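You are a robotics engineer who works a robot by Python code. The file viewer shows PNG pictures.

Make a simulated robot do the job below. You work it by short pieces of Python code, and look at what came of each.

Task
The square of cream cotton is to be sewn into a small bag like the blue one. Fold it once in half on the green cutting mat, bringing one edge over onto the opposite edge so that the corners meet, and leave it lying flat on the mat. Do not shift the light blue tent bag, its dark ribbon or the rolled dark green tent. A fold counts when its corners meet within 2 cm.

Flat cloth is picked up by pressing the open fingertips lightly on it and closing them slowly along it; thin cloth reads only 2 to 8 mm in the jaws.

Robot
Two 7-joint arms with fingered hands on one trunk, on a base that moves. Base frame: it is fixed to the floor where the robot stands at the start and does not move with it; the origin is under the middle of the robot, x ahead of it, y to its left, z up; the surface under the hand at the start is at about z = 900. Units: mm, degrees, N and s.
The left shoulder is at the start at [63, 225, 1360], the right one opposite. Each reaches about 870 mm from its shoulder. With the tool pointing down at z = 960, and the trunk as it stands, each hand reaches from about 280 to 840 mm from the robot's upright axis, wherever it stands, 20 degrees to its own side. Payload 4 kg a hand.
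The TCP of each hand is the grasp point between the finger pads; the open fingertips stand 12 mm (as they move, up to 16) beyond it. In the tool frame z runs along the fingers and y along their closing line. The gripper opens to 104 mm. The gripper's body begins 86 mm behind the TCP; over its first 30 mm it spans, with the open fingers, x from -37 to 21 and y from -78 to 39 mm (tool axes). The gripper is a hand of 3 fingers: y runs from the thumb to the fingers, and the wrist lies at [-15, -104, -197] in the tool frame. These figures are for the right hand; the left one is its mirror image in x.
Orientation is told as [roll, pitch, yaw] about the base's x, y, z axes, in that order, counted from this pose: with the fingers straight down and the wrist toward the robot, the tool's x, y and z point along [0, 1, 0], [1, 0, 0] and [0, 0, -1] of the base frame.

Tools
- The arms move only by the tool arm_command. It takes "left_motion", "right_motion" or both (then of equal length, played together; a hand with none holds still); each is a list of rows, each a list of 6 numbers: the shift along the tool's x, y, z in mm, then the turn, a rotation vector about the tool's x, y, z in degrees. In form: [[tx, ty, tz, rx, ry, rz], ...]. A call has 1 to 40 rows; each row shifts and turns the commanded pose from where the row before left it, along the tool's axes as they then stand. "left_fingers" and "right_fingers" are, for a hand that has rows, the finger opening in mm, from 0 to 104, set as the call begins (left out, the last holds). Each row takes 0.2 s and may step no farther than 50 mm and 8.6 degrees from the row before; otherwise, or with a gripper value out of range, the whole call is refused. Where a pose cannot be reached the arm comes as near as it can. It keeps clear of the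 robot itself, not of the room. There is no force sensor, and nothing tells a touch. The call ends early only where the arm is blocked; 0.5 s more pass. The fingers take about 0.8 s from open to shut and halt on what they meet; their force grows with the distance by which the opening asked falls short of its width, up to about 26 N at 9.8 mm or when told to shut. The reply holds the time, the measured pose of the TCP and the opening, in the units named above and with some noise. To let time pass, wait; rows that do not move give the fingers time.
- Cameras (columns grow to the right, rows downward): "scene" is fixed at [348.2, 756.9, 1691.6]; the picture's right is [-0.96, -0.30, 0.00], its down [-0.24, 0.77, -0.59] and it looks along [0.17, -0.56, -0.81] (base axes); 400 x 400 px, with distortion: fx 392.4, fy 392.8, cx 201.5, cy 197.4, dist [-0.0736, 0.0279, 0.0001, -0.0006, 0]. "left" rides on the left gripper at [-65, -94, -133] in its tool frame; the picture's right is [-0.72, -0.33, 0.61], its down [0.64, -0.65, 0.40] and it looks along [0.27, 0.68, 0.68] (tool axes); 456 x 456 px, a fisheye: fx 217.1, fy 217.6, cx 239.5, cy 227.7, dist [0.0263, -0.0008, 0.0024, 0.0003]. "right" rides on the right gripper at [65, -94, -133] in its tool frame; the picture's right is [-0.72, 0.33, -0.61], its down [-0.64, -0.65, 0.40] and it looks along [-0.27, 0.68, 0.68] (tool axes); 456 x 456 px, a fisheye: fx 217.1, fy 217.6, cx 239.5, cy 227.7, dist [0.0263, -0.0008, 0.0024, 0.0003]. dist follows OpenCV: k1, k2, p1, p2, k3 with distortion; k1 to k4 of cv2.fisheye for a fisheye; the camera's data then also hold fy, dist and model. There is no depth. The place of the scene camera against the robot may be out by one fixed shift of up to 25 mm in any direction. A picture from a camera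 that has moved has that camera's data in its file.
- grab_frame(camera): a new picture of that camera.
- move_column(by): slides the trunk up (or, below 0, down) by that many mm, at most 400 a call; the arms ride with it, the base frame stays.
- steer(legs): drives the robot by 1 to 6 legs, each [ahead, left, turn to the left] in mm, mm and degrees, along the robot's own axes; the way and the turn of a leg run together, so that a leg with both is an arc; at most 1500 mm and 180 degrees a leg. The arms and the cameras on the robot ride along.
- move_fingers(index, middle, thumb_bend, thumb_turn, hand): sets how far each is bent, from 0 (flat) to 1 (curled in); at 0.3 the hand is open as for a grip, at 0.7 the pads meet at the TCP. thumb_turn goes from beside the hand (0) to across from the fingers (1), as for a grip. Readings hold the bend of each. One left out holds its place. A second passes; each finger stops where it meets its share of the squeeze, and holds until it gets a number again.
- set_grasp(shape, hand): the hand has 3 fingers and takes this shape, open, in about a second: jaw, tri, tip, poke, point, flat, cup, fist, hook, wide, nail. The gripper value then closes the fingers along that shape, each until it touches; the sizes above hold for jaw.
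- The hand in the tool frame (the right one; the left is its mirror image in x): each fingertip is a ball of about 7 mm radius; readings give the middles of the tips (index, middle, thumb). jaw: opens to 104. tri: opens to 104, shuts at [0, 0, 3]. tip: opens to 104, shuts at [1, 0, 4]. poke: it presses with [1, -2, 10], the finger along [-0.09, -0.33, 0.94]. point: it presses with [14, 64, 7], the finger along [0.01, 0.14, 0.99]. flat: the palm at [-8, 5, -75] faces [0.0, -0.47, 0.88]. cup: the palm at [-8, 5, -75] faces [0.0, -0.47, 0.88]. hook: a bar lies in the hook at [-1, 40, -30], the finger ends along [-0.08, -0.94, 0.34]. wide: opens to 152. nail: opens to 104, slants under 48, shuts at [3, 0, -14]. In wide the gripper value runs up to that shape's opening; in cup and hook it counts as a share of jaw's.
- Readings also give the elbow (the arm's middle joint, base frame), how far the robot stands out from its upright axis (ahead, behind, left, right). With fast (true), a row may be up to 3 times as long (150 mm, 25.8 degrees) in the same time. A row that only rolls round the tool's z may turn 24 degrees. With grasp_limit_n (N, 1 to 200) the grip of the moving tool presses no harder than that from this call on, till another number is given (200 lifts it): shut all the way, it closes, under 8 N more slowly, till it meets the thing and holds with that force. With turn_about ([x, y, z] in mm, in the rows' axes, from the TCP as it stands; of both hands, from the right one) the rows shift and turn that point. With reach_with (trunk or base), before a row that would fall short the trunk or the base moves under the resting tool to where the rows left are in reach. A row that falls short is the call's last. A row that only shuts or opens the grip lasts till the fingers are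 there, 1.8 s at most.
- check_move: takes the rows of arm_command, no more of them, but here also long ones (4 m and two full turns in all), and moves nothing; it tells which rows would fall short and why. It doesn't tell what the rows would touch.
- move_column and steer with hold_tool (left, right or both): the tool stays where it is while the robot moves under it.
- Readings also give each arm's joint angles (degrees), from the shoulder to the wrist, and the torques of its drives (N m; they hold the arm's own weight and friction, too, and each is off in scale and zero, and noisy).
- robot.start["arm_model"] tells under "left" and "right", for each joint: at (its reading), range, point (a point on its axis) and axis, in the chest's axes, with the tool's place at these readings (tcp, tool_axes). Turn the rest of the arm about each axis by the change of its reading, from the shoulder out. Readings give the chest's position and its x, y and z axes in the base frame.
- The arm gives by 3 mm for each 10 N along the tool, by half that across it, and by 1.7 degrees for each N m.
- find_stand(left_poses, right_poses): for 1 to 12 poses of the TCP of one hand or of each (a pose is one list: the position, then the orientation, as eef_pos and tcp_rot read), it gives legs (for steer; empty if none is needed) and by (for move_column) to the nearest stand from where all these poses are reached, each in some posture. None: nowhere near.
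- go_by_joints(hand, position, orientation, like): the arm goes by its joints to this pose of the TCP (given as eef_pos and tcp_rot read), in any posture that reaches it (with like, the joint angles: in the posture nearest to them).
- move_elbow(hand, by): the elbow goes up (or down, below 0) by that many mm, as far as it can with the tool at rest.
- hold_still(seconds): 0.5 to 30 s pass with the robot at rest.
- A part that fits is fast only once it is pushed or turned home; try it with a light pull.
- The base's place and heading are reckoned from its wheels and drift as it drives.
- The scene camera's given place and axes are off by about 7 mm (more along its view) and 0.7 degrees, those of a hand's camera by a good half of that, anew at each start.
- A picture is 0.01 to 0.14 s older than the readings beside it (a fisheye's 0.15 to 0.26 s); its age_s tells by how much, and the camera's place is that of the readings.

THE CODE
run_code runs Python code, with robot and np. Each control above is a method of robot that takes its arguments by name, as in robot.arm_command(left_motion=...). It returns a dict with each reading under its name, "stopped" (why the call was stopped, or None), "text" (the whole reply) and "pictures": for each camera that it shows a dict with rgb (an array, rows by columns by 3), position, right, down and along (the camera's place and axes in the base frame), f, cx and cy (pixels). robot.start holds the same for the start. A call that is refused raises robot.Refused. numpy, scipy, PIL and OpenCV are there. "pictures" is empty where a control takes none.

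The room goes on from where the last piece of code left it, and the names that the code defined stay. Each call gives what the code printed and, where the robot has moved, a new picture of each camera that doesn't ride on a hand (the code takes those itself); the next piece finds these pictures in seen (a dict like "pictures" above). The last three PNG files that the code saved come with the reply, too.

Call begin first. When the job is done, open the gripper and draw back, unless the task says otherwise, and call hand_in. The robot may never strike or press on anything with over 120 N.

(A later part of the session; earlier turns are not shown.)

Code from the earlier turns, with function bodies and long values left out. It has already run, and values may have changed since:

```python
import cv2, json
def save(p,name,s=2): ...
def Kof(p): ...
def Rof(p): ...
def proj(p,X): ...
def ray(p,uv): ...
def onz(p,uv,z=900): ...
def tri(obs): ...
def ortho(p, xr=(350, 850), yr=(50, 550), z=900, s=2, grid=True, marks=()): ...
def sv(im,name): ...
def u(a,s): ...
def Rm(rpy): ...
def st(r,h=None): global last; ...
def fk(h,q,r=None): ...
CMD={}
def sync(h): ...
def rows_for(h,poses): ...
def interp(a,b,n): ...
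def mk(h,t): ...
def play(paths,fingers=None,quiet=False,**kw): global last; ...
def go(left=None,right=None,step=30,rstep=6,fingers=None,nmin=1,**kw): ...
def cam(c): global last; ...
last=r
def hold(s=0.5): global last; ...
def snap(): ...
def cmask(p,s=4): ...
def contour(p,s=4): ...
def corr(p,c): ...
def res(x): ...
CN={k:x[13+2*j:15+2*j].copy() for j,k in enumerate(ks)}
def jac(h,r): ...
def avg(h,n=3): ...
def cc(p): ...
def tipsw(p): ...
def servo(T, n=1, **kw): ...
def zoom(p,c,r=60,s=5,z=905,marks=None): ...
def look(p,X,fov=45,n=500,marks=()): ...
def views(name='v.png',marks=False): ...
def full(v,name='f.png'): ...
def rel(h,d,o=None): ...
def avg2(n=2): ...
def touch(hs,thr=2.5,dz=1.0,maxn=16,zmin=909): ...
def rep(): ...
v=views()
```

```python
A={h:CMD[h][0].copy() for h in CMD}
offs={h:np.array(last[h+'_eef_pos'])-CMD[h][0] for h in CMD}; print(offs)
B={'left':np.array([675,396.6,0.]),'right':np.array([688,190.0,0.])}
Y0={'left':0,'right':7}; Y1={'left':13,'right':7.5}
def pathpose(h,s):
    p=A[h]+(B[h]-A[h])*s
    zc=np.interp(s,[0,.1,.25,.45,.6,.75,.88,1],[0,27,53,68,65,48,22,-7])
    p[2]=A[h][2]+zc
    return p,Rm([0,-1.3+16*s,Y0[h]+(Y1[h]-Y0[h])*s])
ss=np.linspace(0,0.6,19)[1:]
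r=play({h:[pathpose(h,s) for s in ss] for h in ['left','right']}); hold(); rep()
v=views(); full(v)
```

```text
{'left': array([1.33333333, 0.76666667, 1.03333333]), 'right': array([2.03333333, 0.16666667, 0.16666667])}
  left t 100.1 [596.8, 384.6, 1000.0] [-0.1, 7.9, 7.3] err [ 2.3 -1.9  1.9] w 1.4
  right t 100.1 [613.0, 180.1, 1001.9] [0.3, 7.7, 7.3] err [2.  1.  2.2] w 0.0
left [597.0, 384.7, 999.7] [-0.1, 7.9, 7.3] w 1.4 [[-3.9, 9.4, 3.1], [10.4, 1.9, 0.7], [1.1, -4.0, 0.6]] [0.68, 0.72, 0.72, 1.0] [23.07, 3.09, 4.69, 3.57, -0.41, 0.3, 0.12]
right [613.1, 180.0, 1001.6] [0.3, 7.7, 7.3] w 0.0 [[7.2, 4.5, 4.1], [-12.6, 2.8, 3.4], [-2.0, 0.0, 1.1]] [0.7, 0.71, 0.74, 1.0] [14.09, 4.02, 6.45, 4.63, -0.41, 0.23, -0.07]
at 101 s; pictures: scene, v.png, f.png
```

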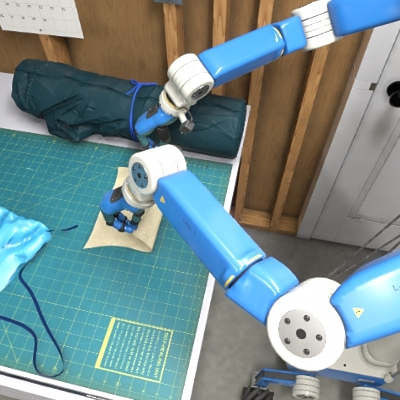

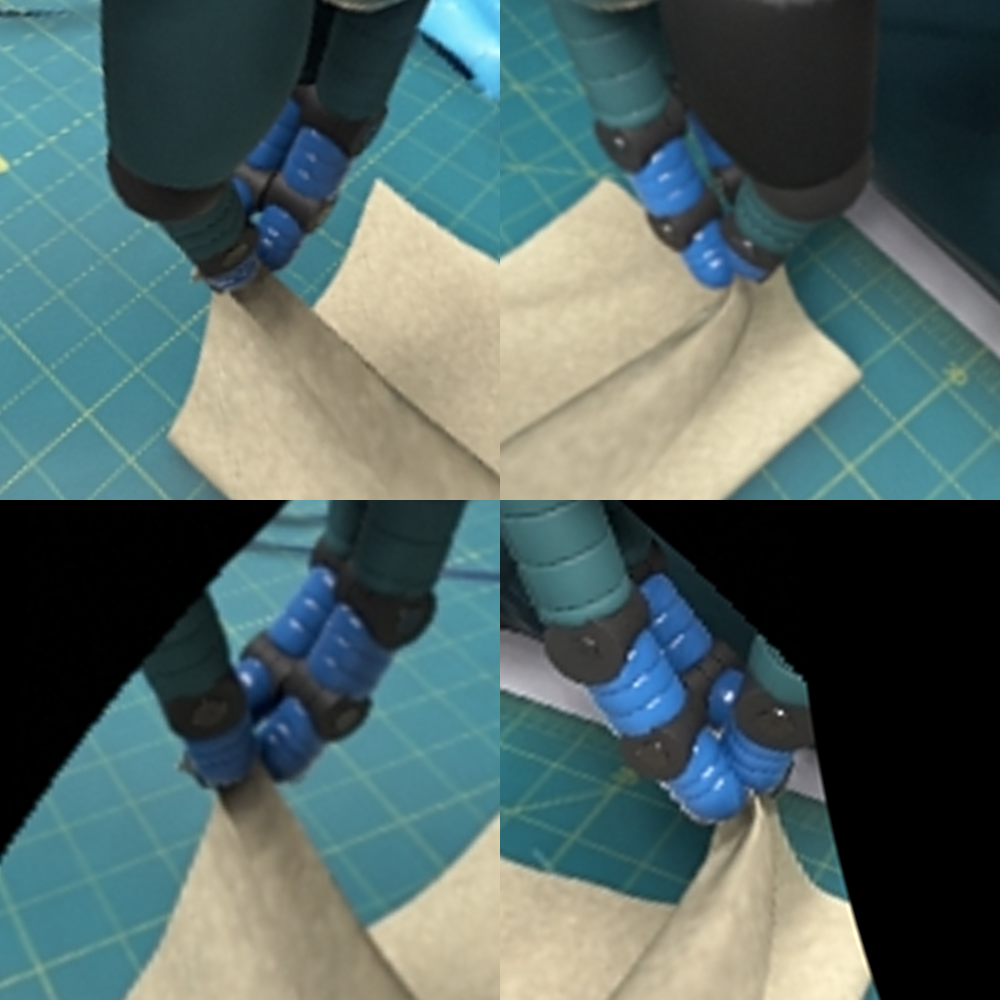

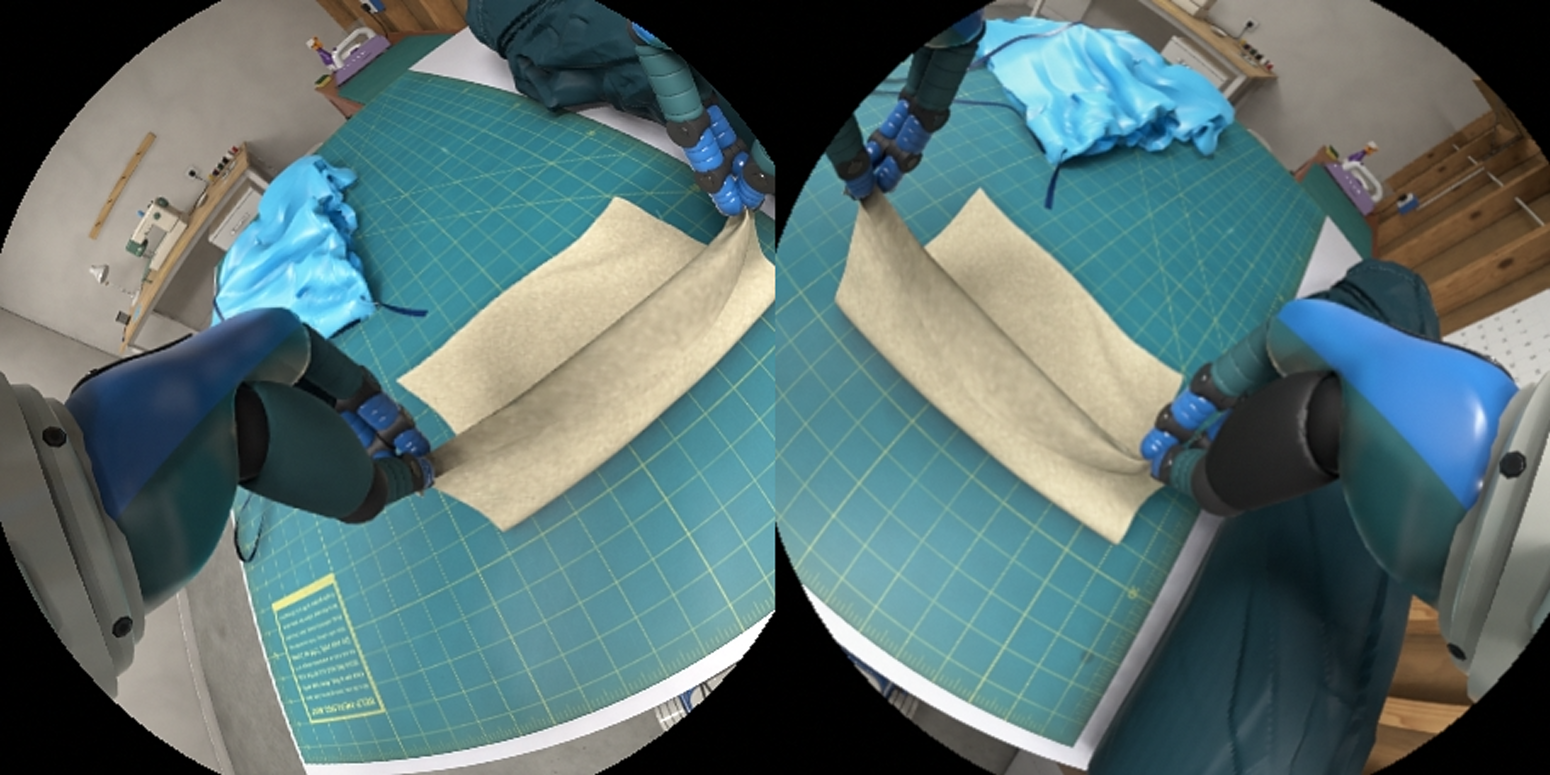

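```python
sv(np.hstack([ortho(cc(v[h]),(520,800),(110,470),905,2,marks=list(CN.values())) for h in v]),'o0.png')
ss=np.linspace(0.6,0.95,15)[1:]
r=play({h:[pathpose(h,s) for s in ss] for h in ['left','right']}); hold(); rep()
v=views(); 
sv(np.hstack([ortho(cc(v[h]),(520,800),(110,470),905,2,marks=list(CN.values())+list(tipsw(v[h]))) for h in v]),'o.png')
```

```text
left t 106.1 [665.9, 392.7, 939.1] [0.0, 13.7, 12.1] err [ 1.  -2.6  1. ] w 1.3
  right t 106.1 [681.6, 191.2, 941.5] [0.3, 13.3, 7.4] err [3.2 2.6 1.7] w 0.0
left [665.9, 393.0, 939.0] [0.0, 13.7, 12.1] w 1.3 [[-3.9, 9.4, 3.1], [10.4, 1.9, 0.7], [0.4, -3.5, 0.7]] [0.68, 0.72, 0.72, 1.0] [28.03, 2.49, 3.05, 3.75, -0.16, 0.33, 0.1]
right [681.6, 191.2, 941.4] [0.4, 13.3, 7.3] w 0.0 [[7.2, 4.5, 4.1], [-12.6, 2.8, 3.4], [-0.8, 0.4, -0.4]] [0.7, 0.71, 0.75, 1.0] [17.02, 2.87, 4.02, 4.84, -0.16, 0.2, -0.04]
at 107 s; pictures: scene, o0.png, v.png, o.png
```

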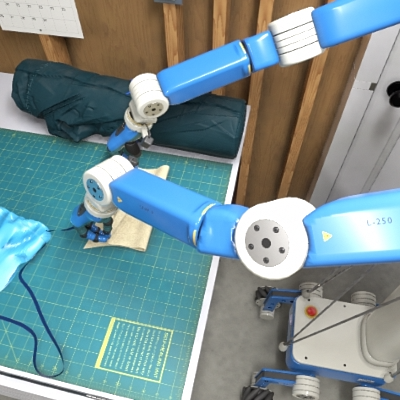

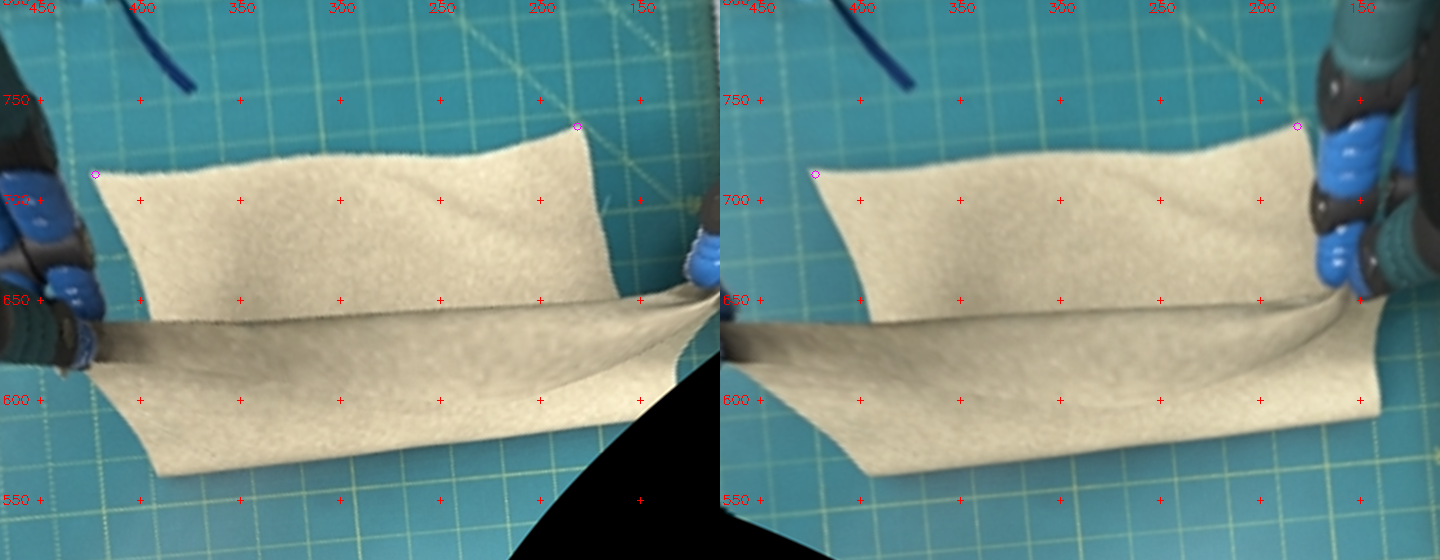

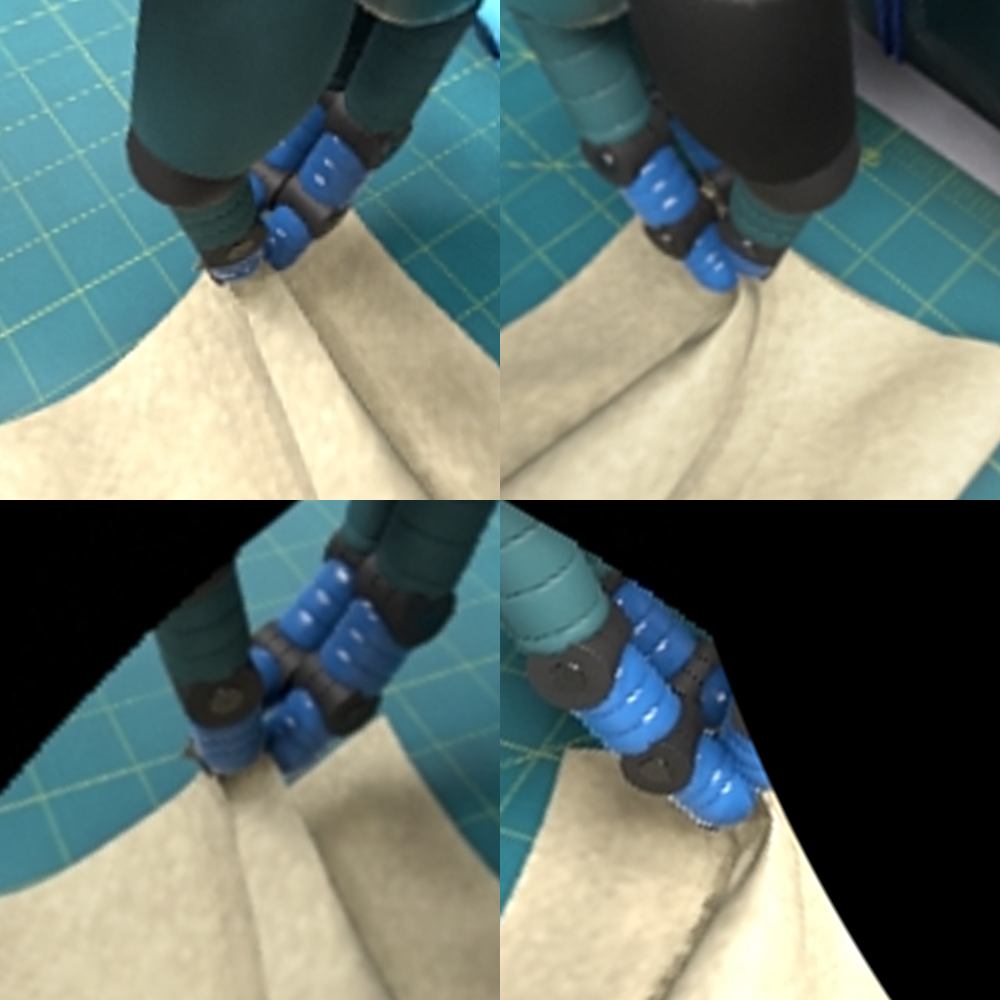

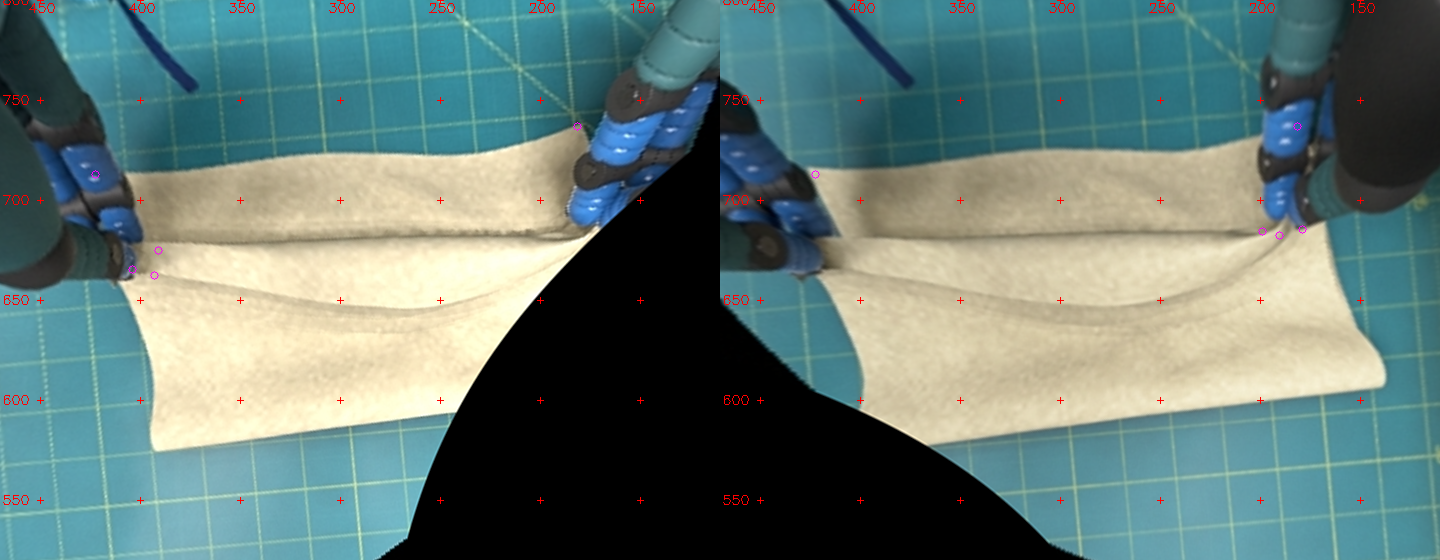

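```python
go(left=rel('left',[9,4,-14]),right=rel('right',[4,0,-16]),step=4); rep()
v=views('v0.png')
go(left=rel('left',[2,0,2]),right=rel('right',[2,0,2]),fingers={'left':20,'right':20},nmin=3,quiet=True)
go(left=rel('left',[2,0,6]),right=rel('right',[2,0,6]),fingers={'left':45,'right':45},nmin=3,quiet=True); rep()
v=views('v.png')
sv(np.hstack([ortho(cc(v[h]),(520,800),(110,470),905,2,marks=list(CN.values())+list(tipsw(v[h]))) for h in v]),'o.png')
```

```text
left t 110.6 [676.1, 397.0, 924.6] [0.0, 13.7, 12.1] err [ 2.2 -2.3  0.5] w 1.3
  right t 110.6 [685.1, 189.2, 923.9] [0.4, 13.3, 7.3] err [2.7 0.6 0.1] w 0.0
left [676.1, 397.0, 924.6] [0.0, 13.7, 12.1] w 1.3 [[-3.9, 9.4, 3.1], [10.4, 1.9, 0.7], [0.4, -3.5, 0.7]] [0.68, 0.72, 0.72, 1.0] [27.82, 4.27, 1.53, 3.1, -0.4, 0.29, 0.09]
right [685.1, 189.2, 923.9] [0.4, 13.3, 7.3] w 0.0 [[7.4, 3.7, 3.9], [-12.6, 2.8, 3.4], [-0.8, 0.4, -0.4]] [0.71, 0.71, 0.75, 1.0] [17.08, 3.34, 3.19, 4.52, -0.3, 0.11, -0.06]
left [681.6, 398.0, 931.7] [0.0, 13.7, 12.1] w 44.6 [[-5.9, 30.4, 4.1], [11.0, 30.0, 4.3], [-0.4, -31.2, 2.8]] [0.53, 0.53, 0.55, 1.0] [28.24, 3.04, 1.78, 3.09, -0.03, 0.33, 0.14]
right [688.5, 189.6, 932.2] [0.3, 13.4, 7.3] w 43.6 [[5.9, 29.3, 4.1], [-11.4, 28.5, 4.4], [0.2, -30.2, 2.7]] [0.53, 0.53, 0.54, 1.0] [17.5, 2.44, 3.6, 4.57, 0.01, 0.32, -0.1]
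at 115 s; pictures: scene, v0.png, v.png, o.png
```

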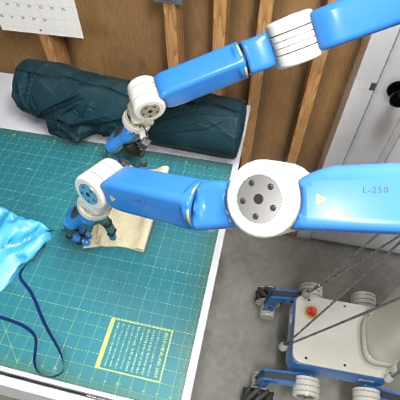

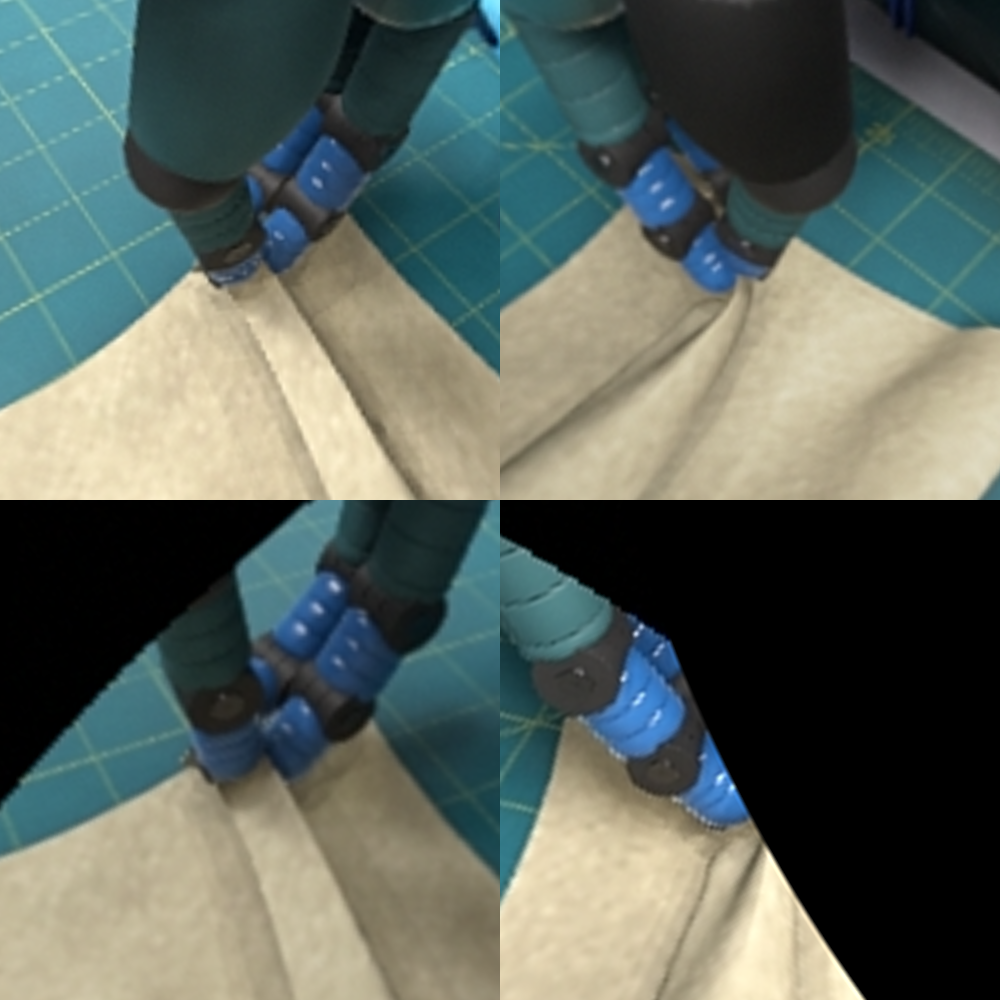

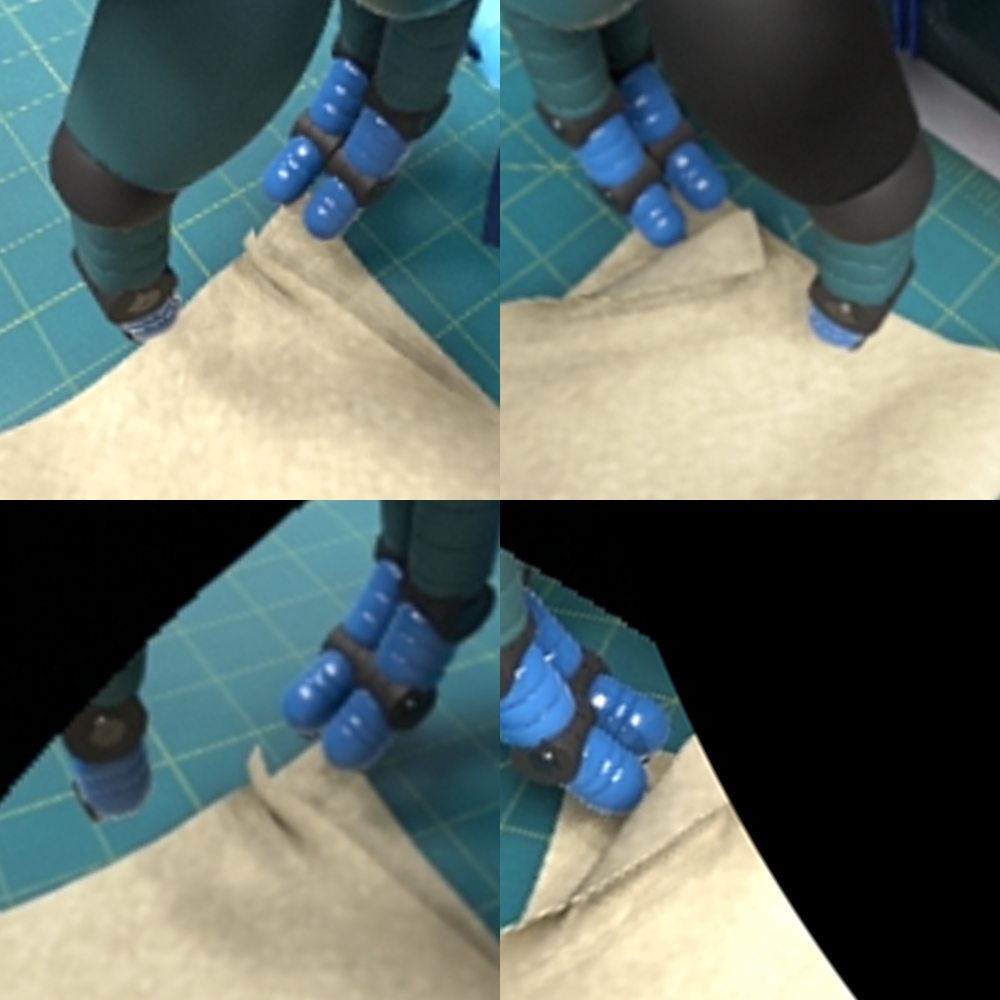

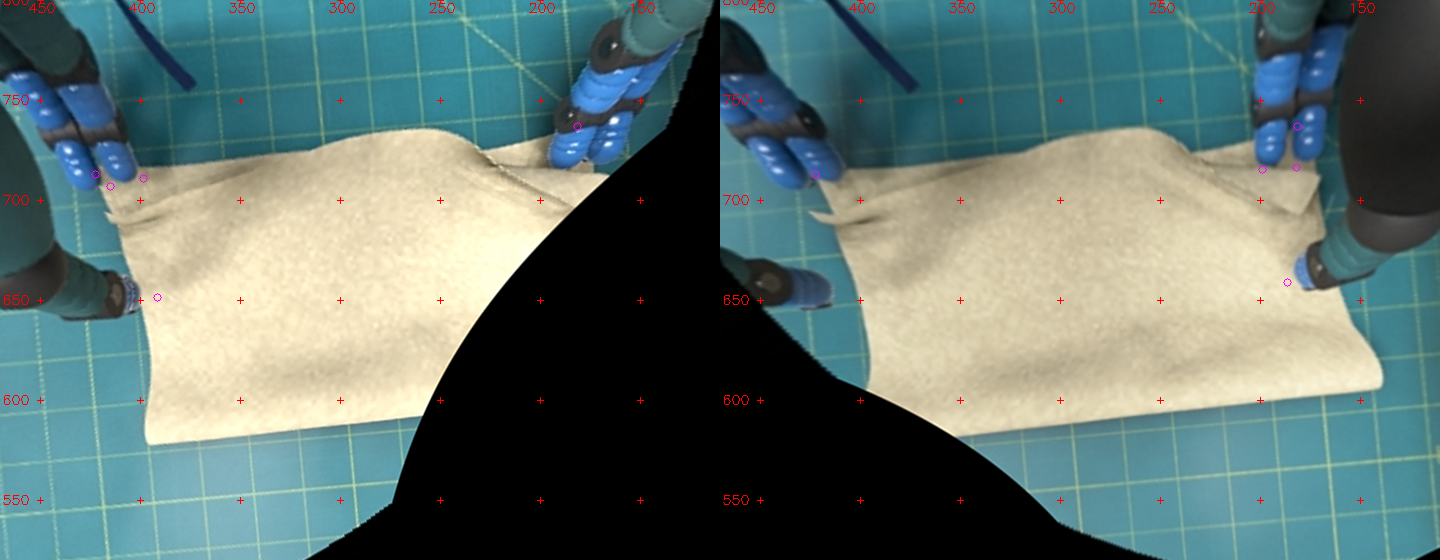

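```python
go(left=rel('left',[0,0,25]),right=rel('right',[0,0,25]),step=6,quiet=True)
go(left=([690,445,965],[0,0,7]),right=([700,175,965],[0,0,7]),step=15,fingers={'left':90,'right':90}); hold(3)
def corners(name='c.png',XL=(700,410,908),XR=(715,180,908)):
    v=snap(); l,r=v['left'],v['right']
    top=np.hstack([look(l,XL,35),look(r,XR,35)]); bot=np.hstack([look(r,XL,25),look(l,XR,25)])
    sv(np.vstack([top,bot]),name)
    sv(np.hstack([ortho(cc(v[h]),(520,800),(110,470),906,2,marks=[CN['fL'],CN['fR']]) for h in v]),'o.png')
    return v
v=corners()
```

```text
left t 118.3 [692.0, 442.8, 966.0] [0.2, -0.1, 6.6] err [ 2.  -2.2  1. ] w 90.1
  right t 118.3 [701.9, 176.3, 967.2] [0.1, -0.3, 7.0] err [1.9 1.3 2.2] w 91.1
at 121 s; pictures: scene, c.png, o.png
```

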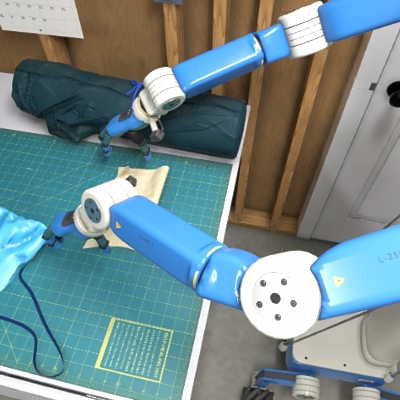

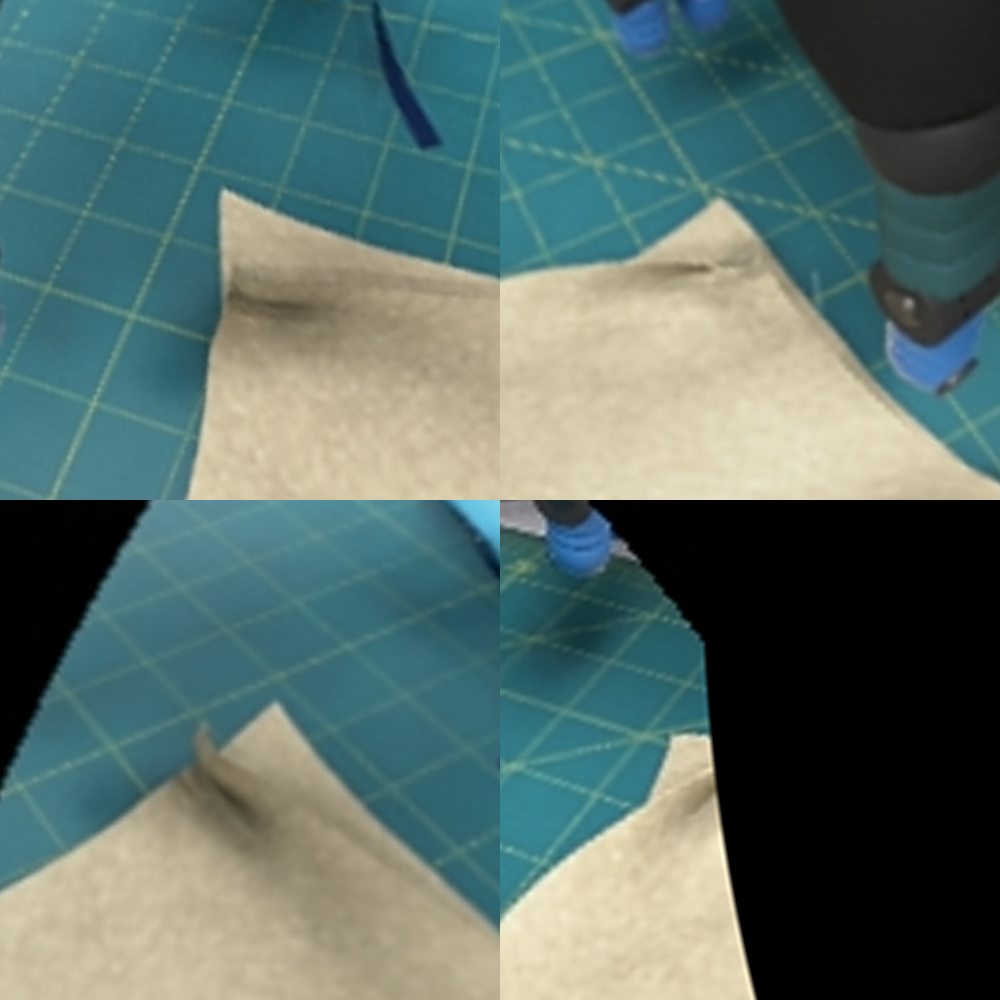

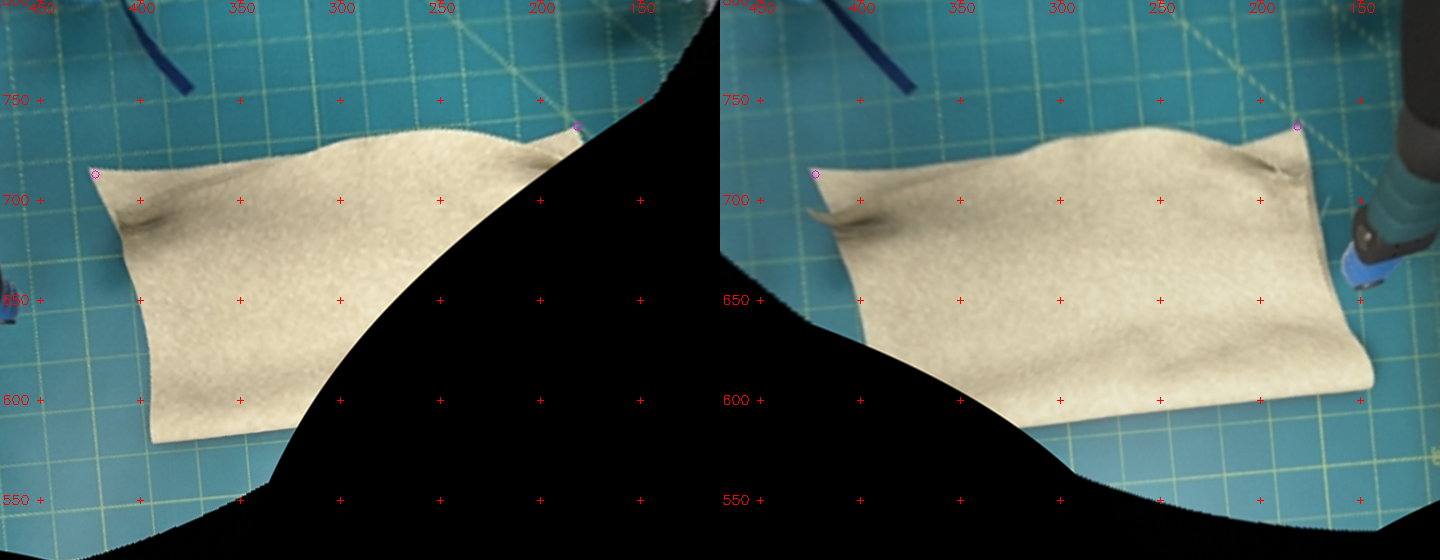

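```python
hold(10)
vA=corners('cA.png')
go(left=([640,400,965],[0,0,0]),right=([650,180,965],[0,0,12]),step=15); hold()
vB=corners('cB.png')
```

```text
left t 132.9 [642.5, 399.0, 967.5] [0.5, -0.3, -0.1] err [ 2.5 -1.   2.5] w 90.1
  right t 132.9 [652.3, 181.3, 966.5] [0.2, -0.3, 12.2] err [2.3 1.3 1.5] w 91.1
at 133 s; pictures: scene, cA.png, cB.png, o.png
```

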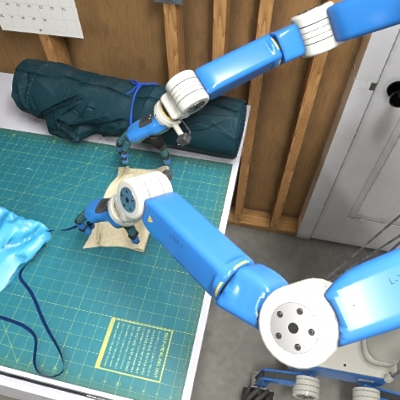

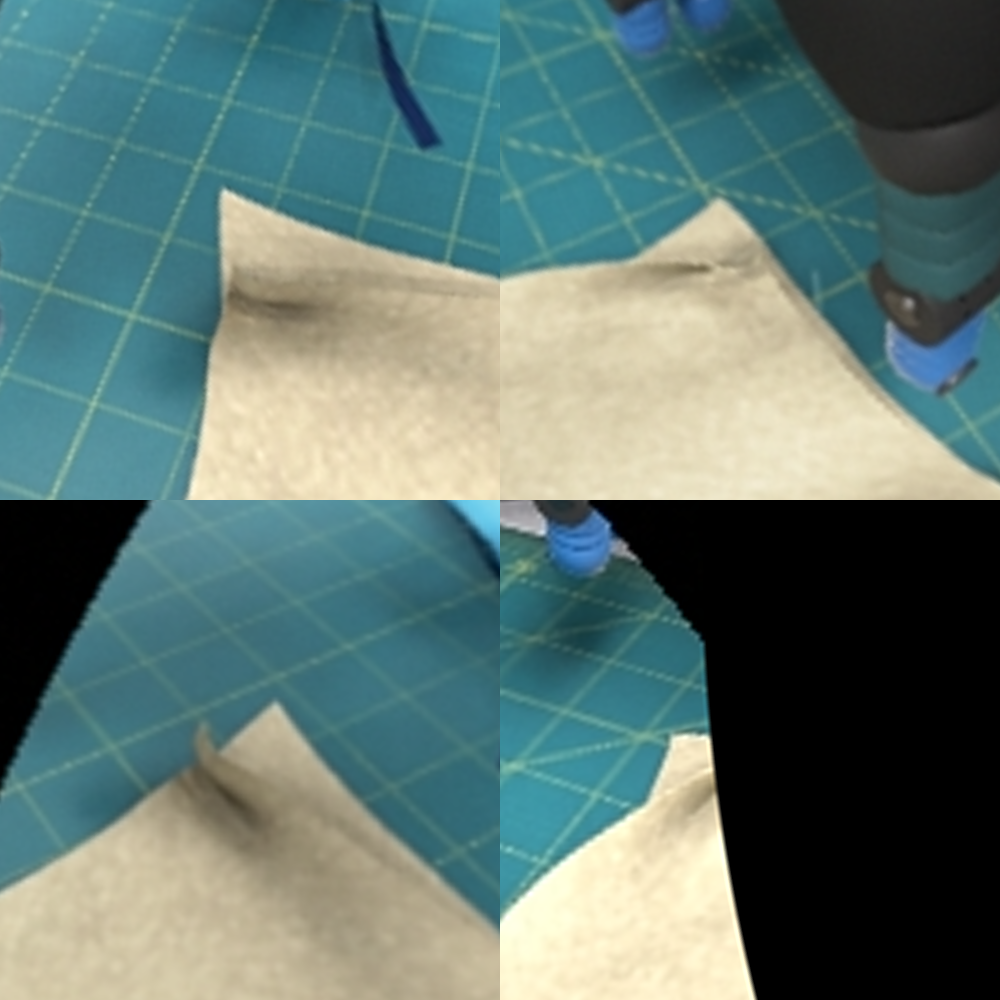

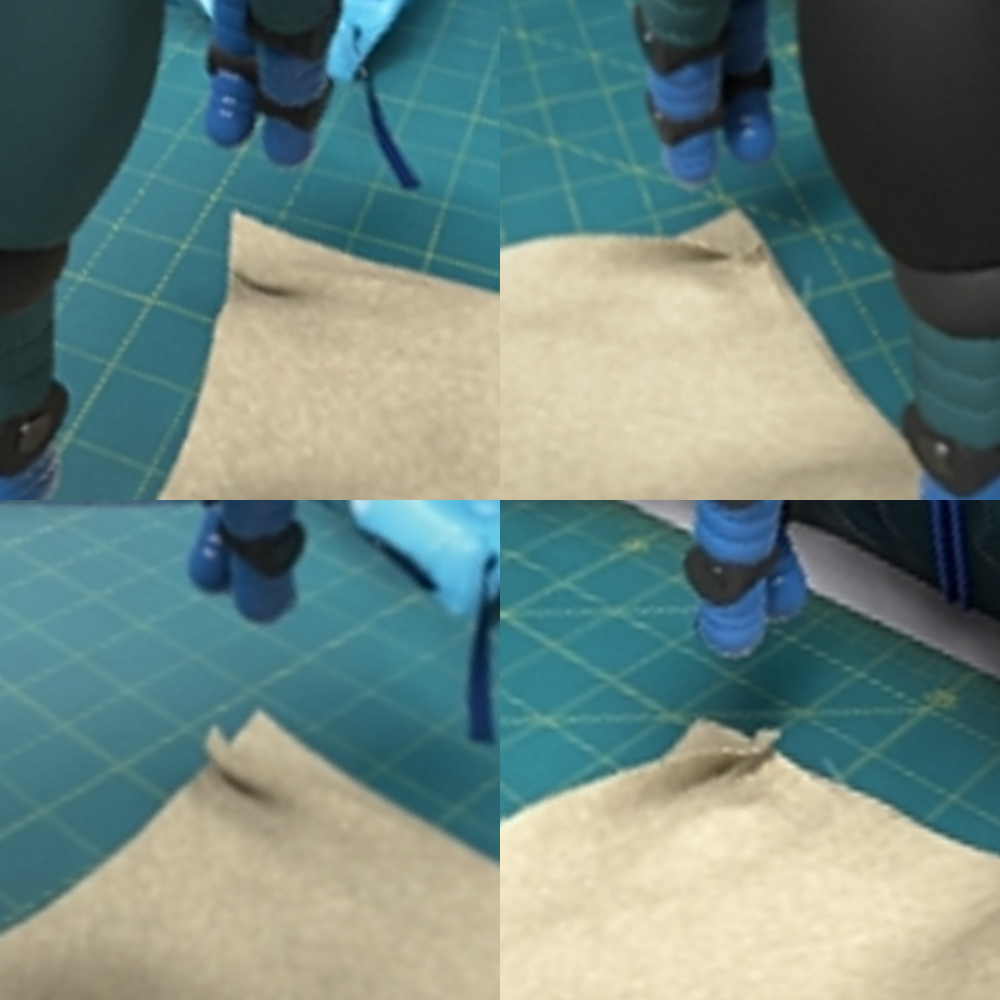

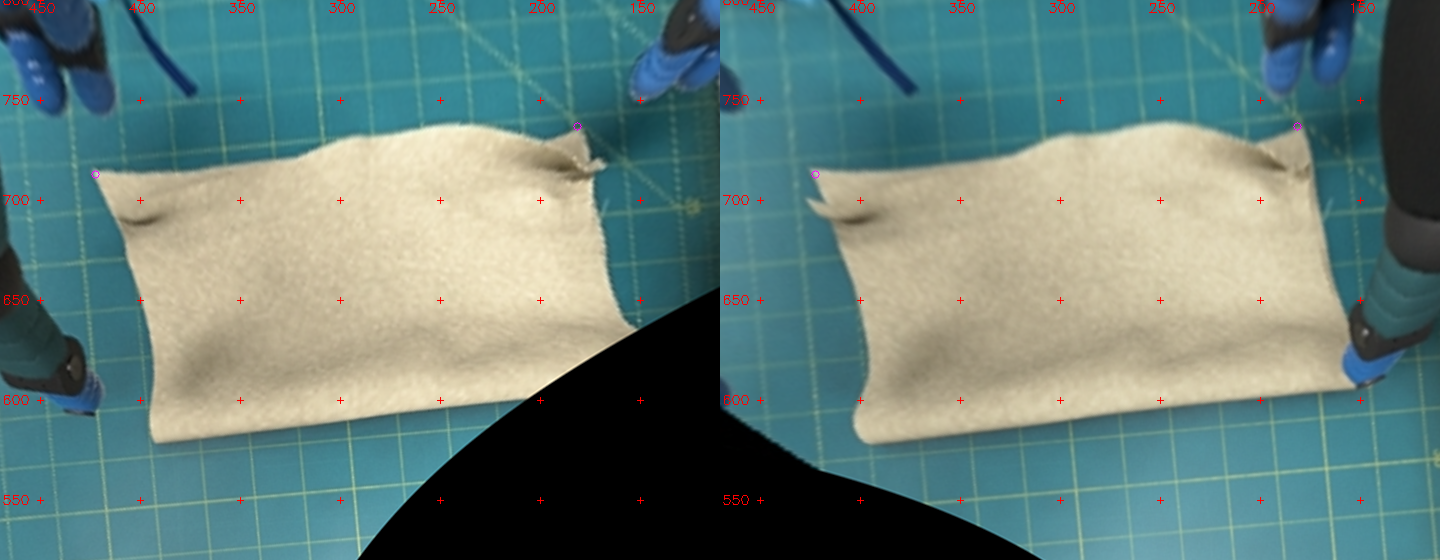

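```python
def unlook(p,X,fov,uv,n=500):
    q=cc(p); a=np.array(X,float)-q['position']; a/=np.linalg.norm(a)
    rgt=np.cross(a,[0,0,1.]); rgt/=np.linalg.norm(rgt); dn=np.cross(a,rgt); f=n/2/np.tan(np.radians(fov/2))
    return q,proj(q,q['position']+100*(a+(uv[0]%n-n/2)/f*rgt+(uv[1]%n-n/2)/f*dn))[0]
XL=(700,410,908);XR=(715,180,908)
print('Ltip',tri([unlook(vA['right'],XL,25,(203,722)),unlook(vB['right'],XL,25,(216,724)),unlook(vA['left'],XL,35,(232,268)),unlook(vB['left'],XL,35,(238,255))]))
print('Ltip2',tri([unlook(vA['right'],XL,25,(203,722)),unlook(vB['right'],XL,25,(216,724))]))
print('Lbottom',tri([unlook(vA['right'],XL,25,(277,701)),unlook(vB['right'],XL,25,(260,708)),unlook(vA['left'],XL,35,(222,188)),unlook(vB['left'],XL,35,(234,210))]))
print('Rtip',tri([unlook(vB['left'],XR,25,(781,731)),unlook(vB['right'],XR,35,(735,260)),unlook(vA['right'],XR,35,(725,272))]))
print('Rbottom',tri([unlook(vB['left'],XR,25,(698,718)),unlook(vB['right'],XR,35,(735,208)),unlook(vA['right'],XR,35,(720,197))]))
sv(np.vstack([np.hstack([look(w['left'],(690,408,912),14),look(w['right'],(690,408,912),10),look(w['right'],(712,184,912),14)]) for w in (vA,vB)]),'z.png')
```

```text
Ltip (array([685.92714553, 407.58832366, 924.07522877]), [np.float64(0.8730916267428968), np.float64(1.018024159301994), np.float64(0.9448228786247973), np.float64(2.1522196721097266)])
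Ltip2 (array([685.8656092 , 406.60860243, 925.84966403]), [np.float64(0.10719495291732026), np.float64(0.10719495291733126)])
Lbottom (array([716.34545251, 425.32704519, 905.55774803]), [np.float64(0.1589224650081348), np.float64(0.25853637492210557), np.float64(0.7291375702347939), np.float64(1.0814117795387106)])
Rtip (array([693.71198413, 191.93988611, 933.03966586]), [np.float64(1.6541565043589754), np.float64(2.9069613945053856), np.float64(4.209721258264287)])
Rbottom (array([736.66209481, 179.89830894, 906.29749702]), [np.float64(0.4322279895809873), np.float64(0.15476498321511598), np.float64(0.47306577405650757)])
at 133 s; pictures: z.png
```

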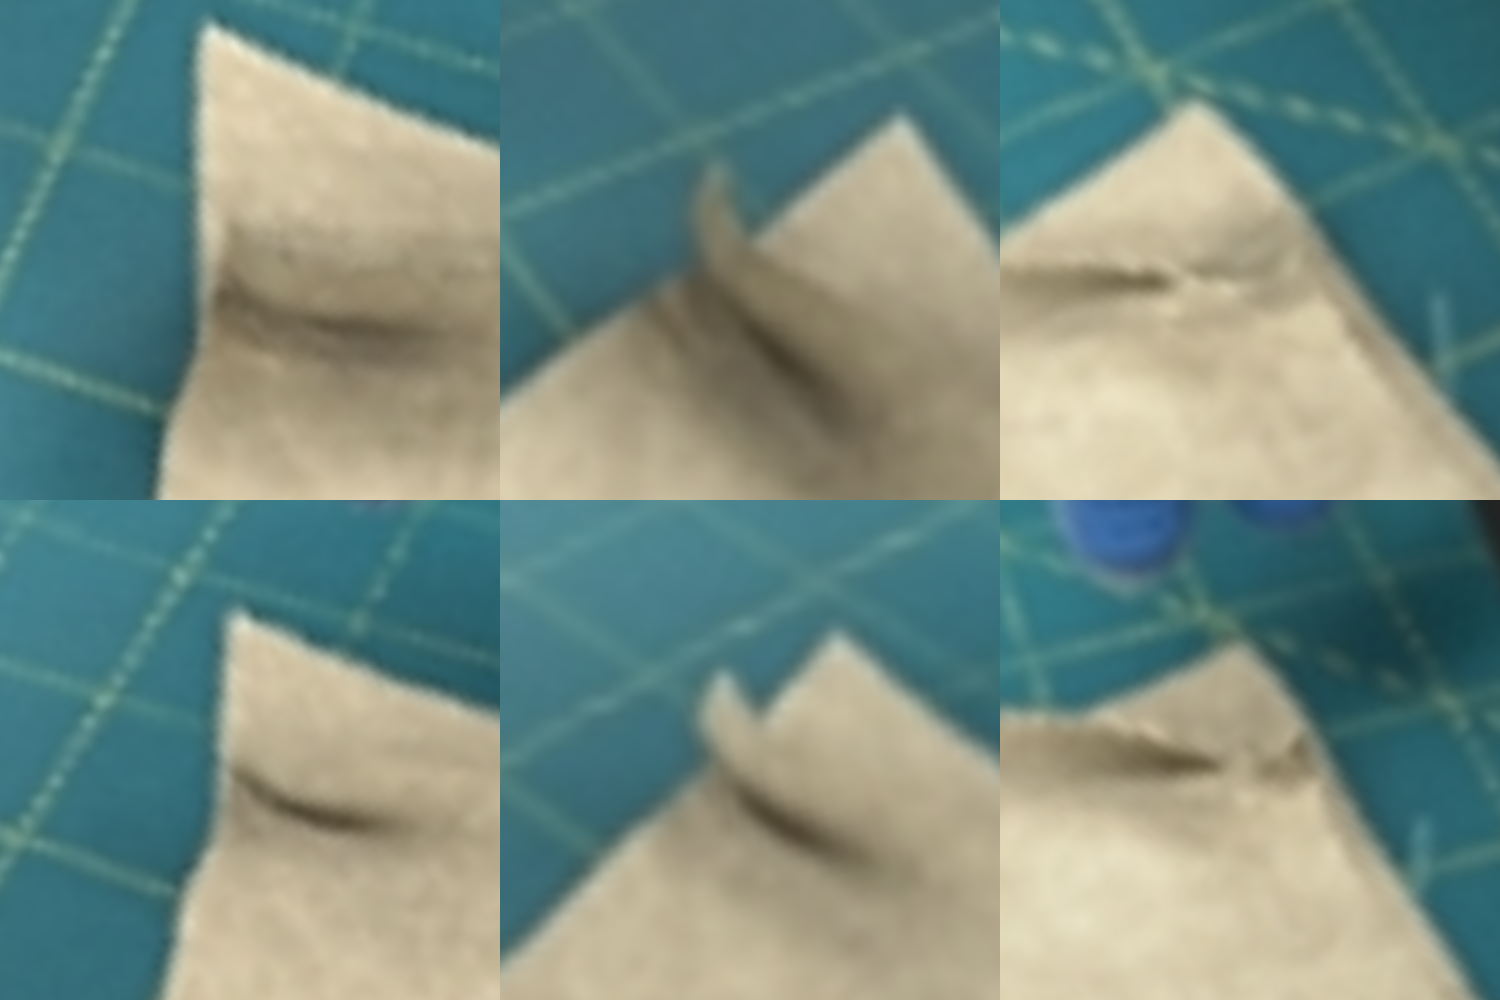

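```python
go(left=([655,388,950],[0,0,15]),right=([668,190,950],[0,0,0]),step=15,fingers={'left':4,'right':4},nmin=5)
servo({'left':[657,386,926],'right':[670,191,926]})
servo({'left':[657,386,919.5],'right':[670,191,919.5]}); rep()
v=views('v0.png')
go(left=rel('left',[22,7,0]),right=rel('right',[24,-1,0]),step=3); 
v=views('v.png')
```

```text
left t 134.8 [657.3, 386.0, 951.7] [-0.1, -0.2, 14.5] err [ 2.3 -2.   1.7] w 53.9
  right t 134.8 [670.0, 191.7, 949.2] [0.5, 0.0, 0.2] err [ 2.   1.7 -0.8] w 58.3
left [656.3, 385.7, 919.8] [-0.1, -0.2, 14.4] w 2.5 [[-6.1, 8.9, 3.9], [10.4, 8.7, 4.2], [0.1, -10.1, 2.6]] [0.68, 0.68, 0.69, 1.0] [24.13, 2.35, 4.13, 3.52, -0.41, 0.32, 0.1]
right [669.5, 190.3, 920.2] [0.4, 0.0, 0.3] w 3.6 [[5.8, 8.8, 3.7], [-10.1, 9.1, 3.8], [0.2, -10.5, 2.8]] [0.69, 0.69, 0.69, 1.0] [15.66, 1.75, 4.7, 5.08, -0.32, 0.31, -0.08]
  left t 141.5 [678.7, 393.3, 919.5] [-0.1, -0.2, 14.4] err [ 1.2 -0.8  1.4] w 2.5
  right t 141.5 [695.1, 188.2, 920.5] [0.4, 0.1, 0.3] err [2.6 0.2 0.4] w 3.6
at 141 s; pictures: scene, v0.png, v.png
```

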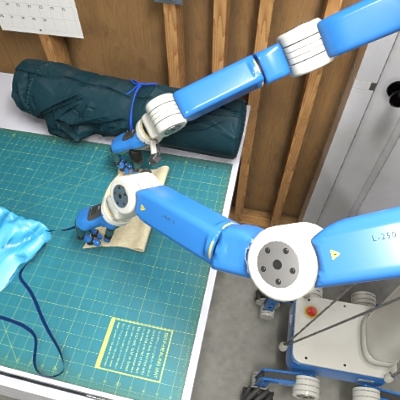

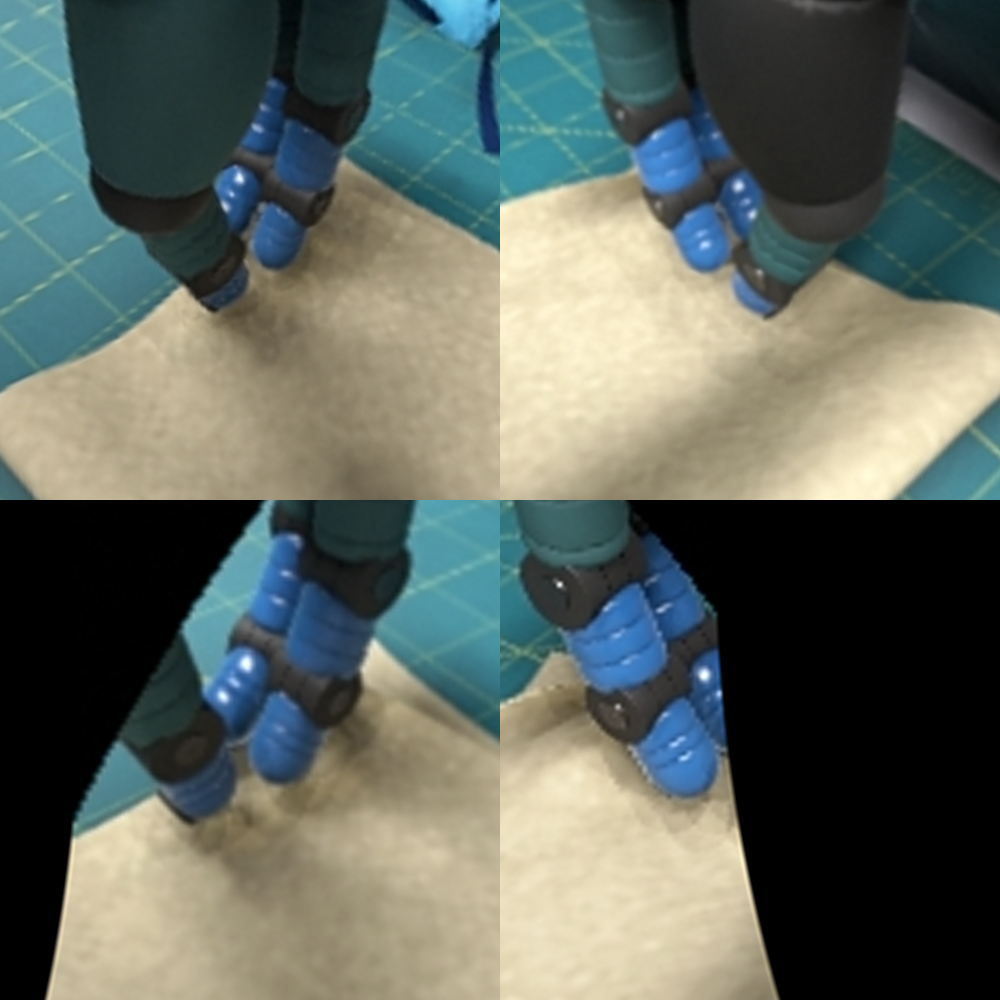

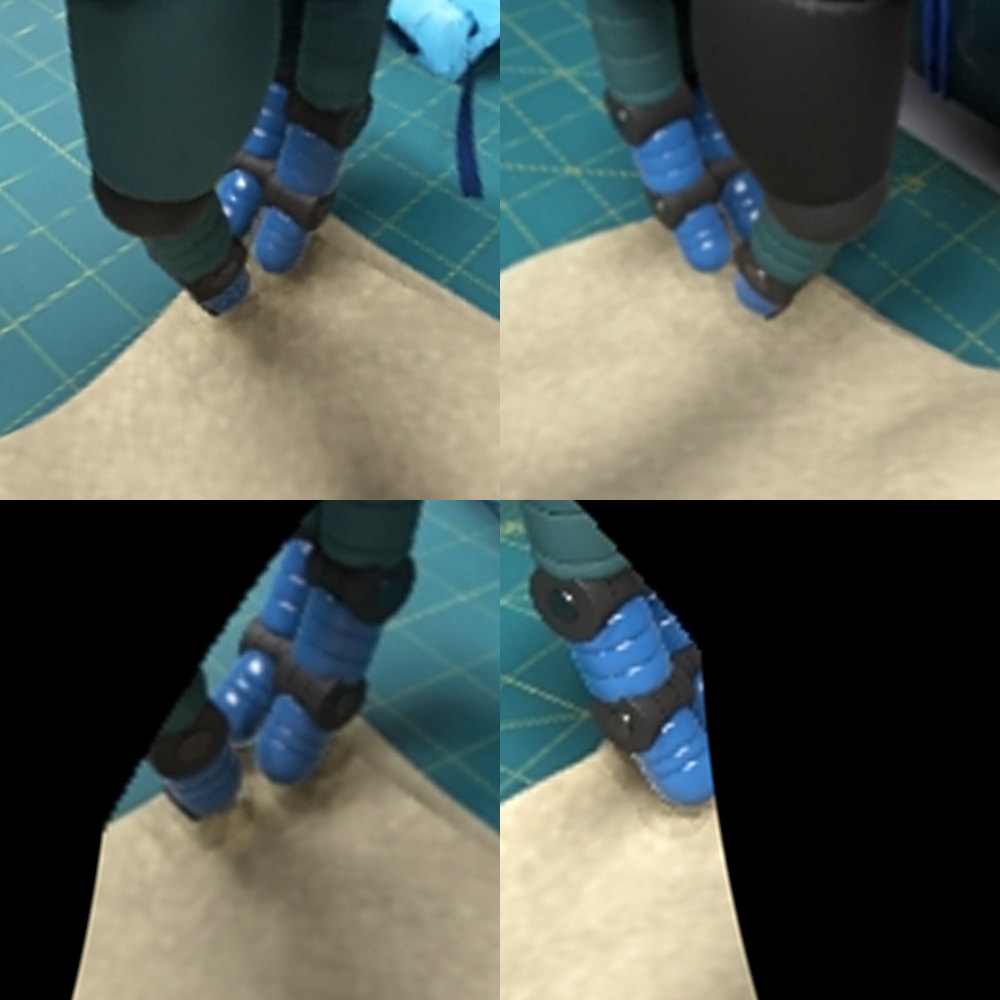

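```python
go(left=rel('left',[4,1.5,-2.5]),right=rel('right',[4,0,-2.5]),step=2)
go(left=rel('left',[16,6,0]),right=rel('right',[18,0,0]),step=2.5)
v=views('v.png')
go(left=rel('left',[0,0,30]),right=rel('right',[0,0,30]),step=8,quiet=True)
def inspect(name='cB.png'):
    go(left=([640,400,965],[0,0,0]),right=([650,180,965],[0,0,12]),step=15,fingers={'left':90,'right':90},quiet=True); hold(1)
    return corners(name)
vB=inspect()
```

```text
left t 142.5 [683.4, 392.3, 916.9] [-0.1, -0.2, 14.4] err [ 1.9 -3.3  1.3] w 2.5
  right t 142.5 [699.1, 189.3, 919.4] [0.4, 0.0, 0.3] err [2.6 1.3 1.8] w 3.6
  left t 144.7 [699.3, 400.1, 917.2] [-0.1, -0.2, 14.4] err [ 1.8 -1.5  1.6] w 2.5
  right t 144.7 [717.2, 190.8, 919.0] [0.4, 0.0, 0.3] err [2.7 2.8 1.4] w 3.6
at 149 s; pictures: scene, v.png, cB.png, o.png
```

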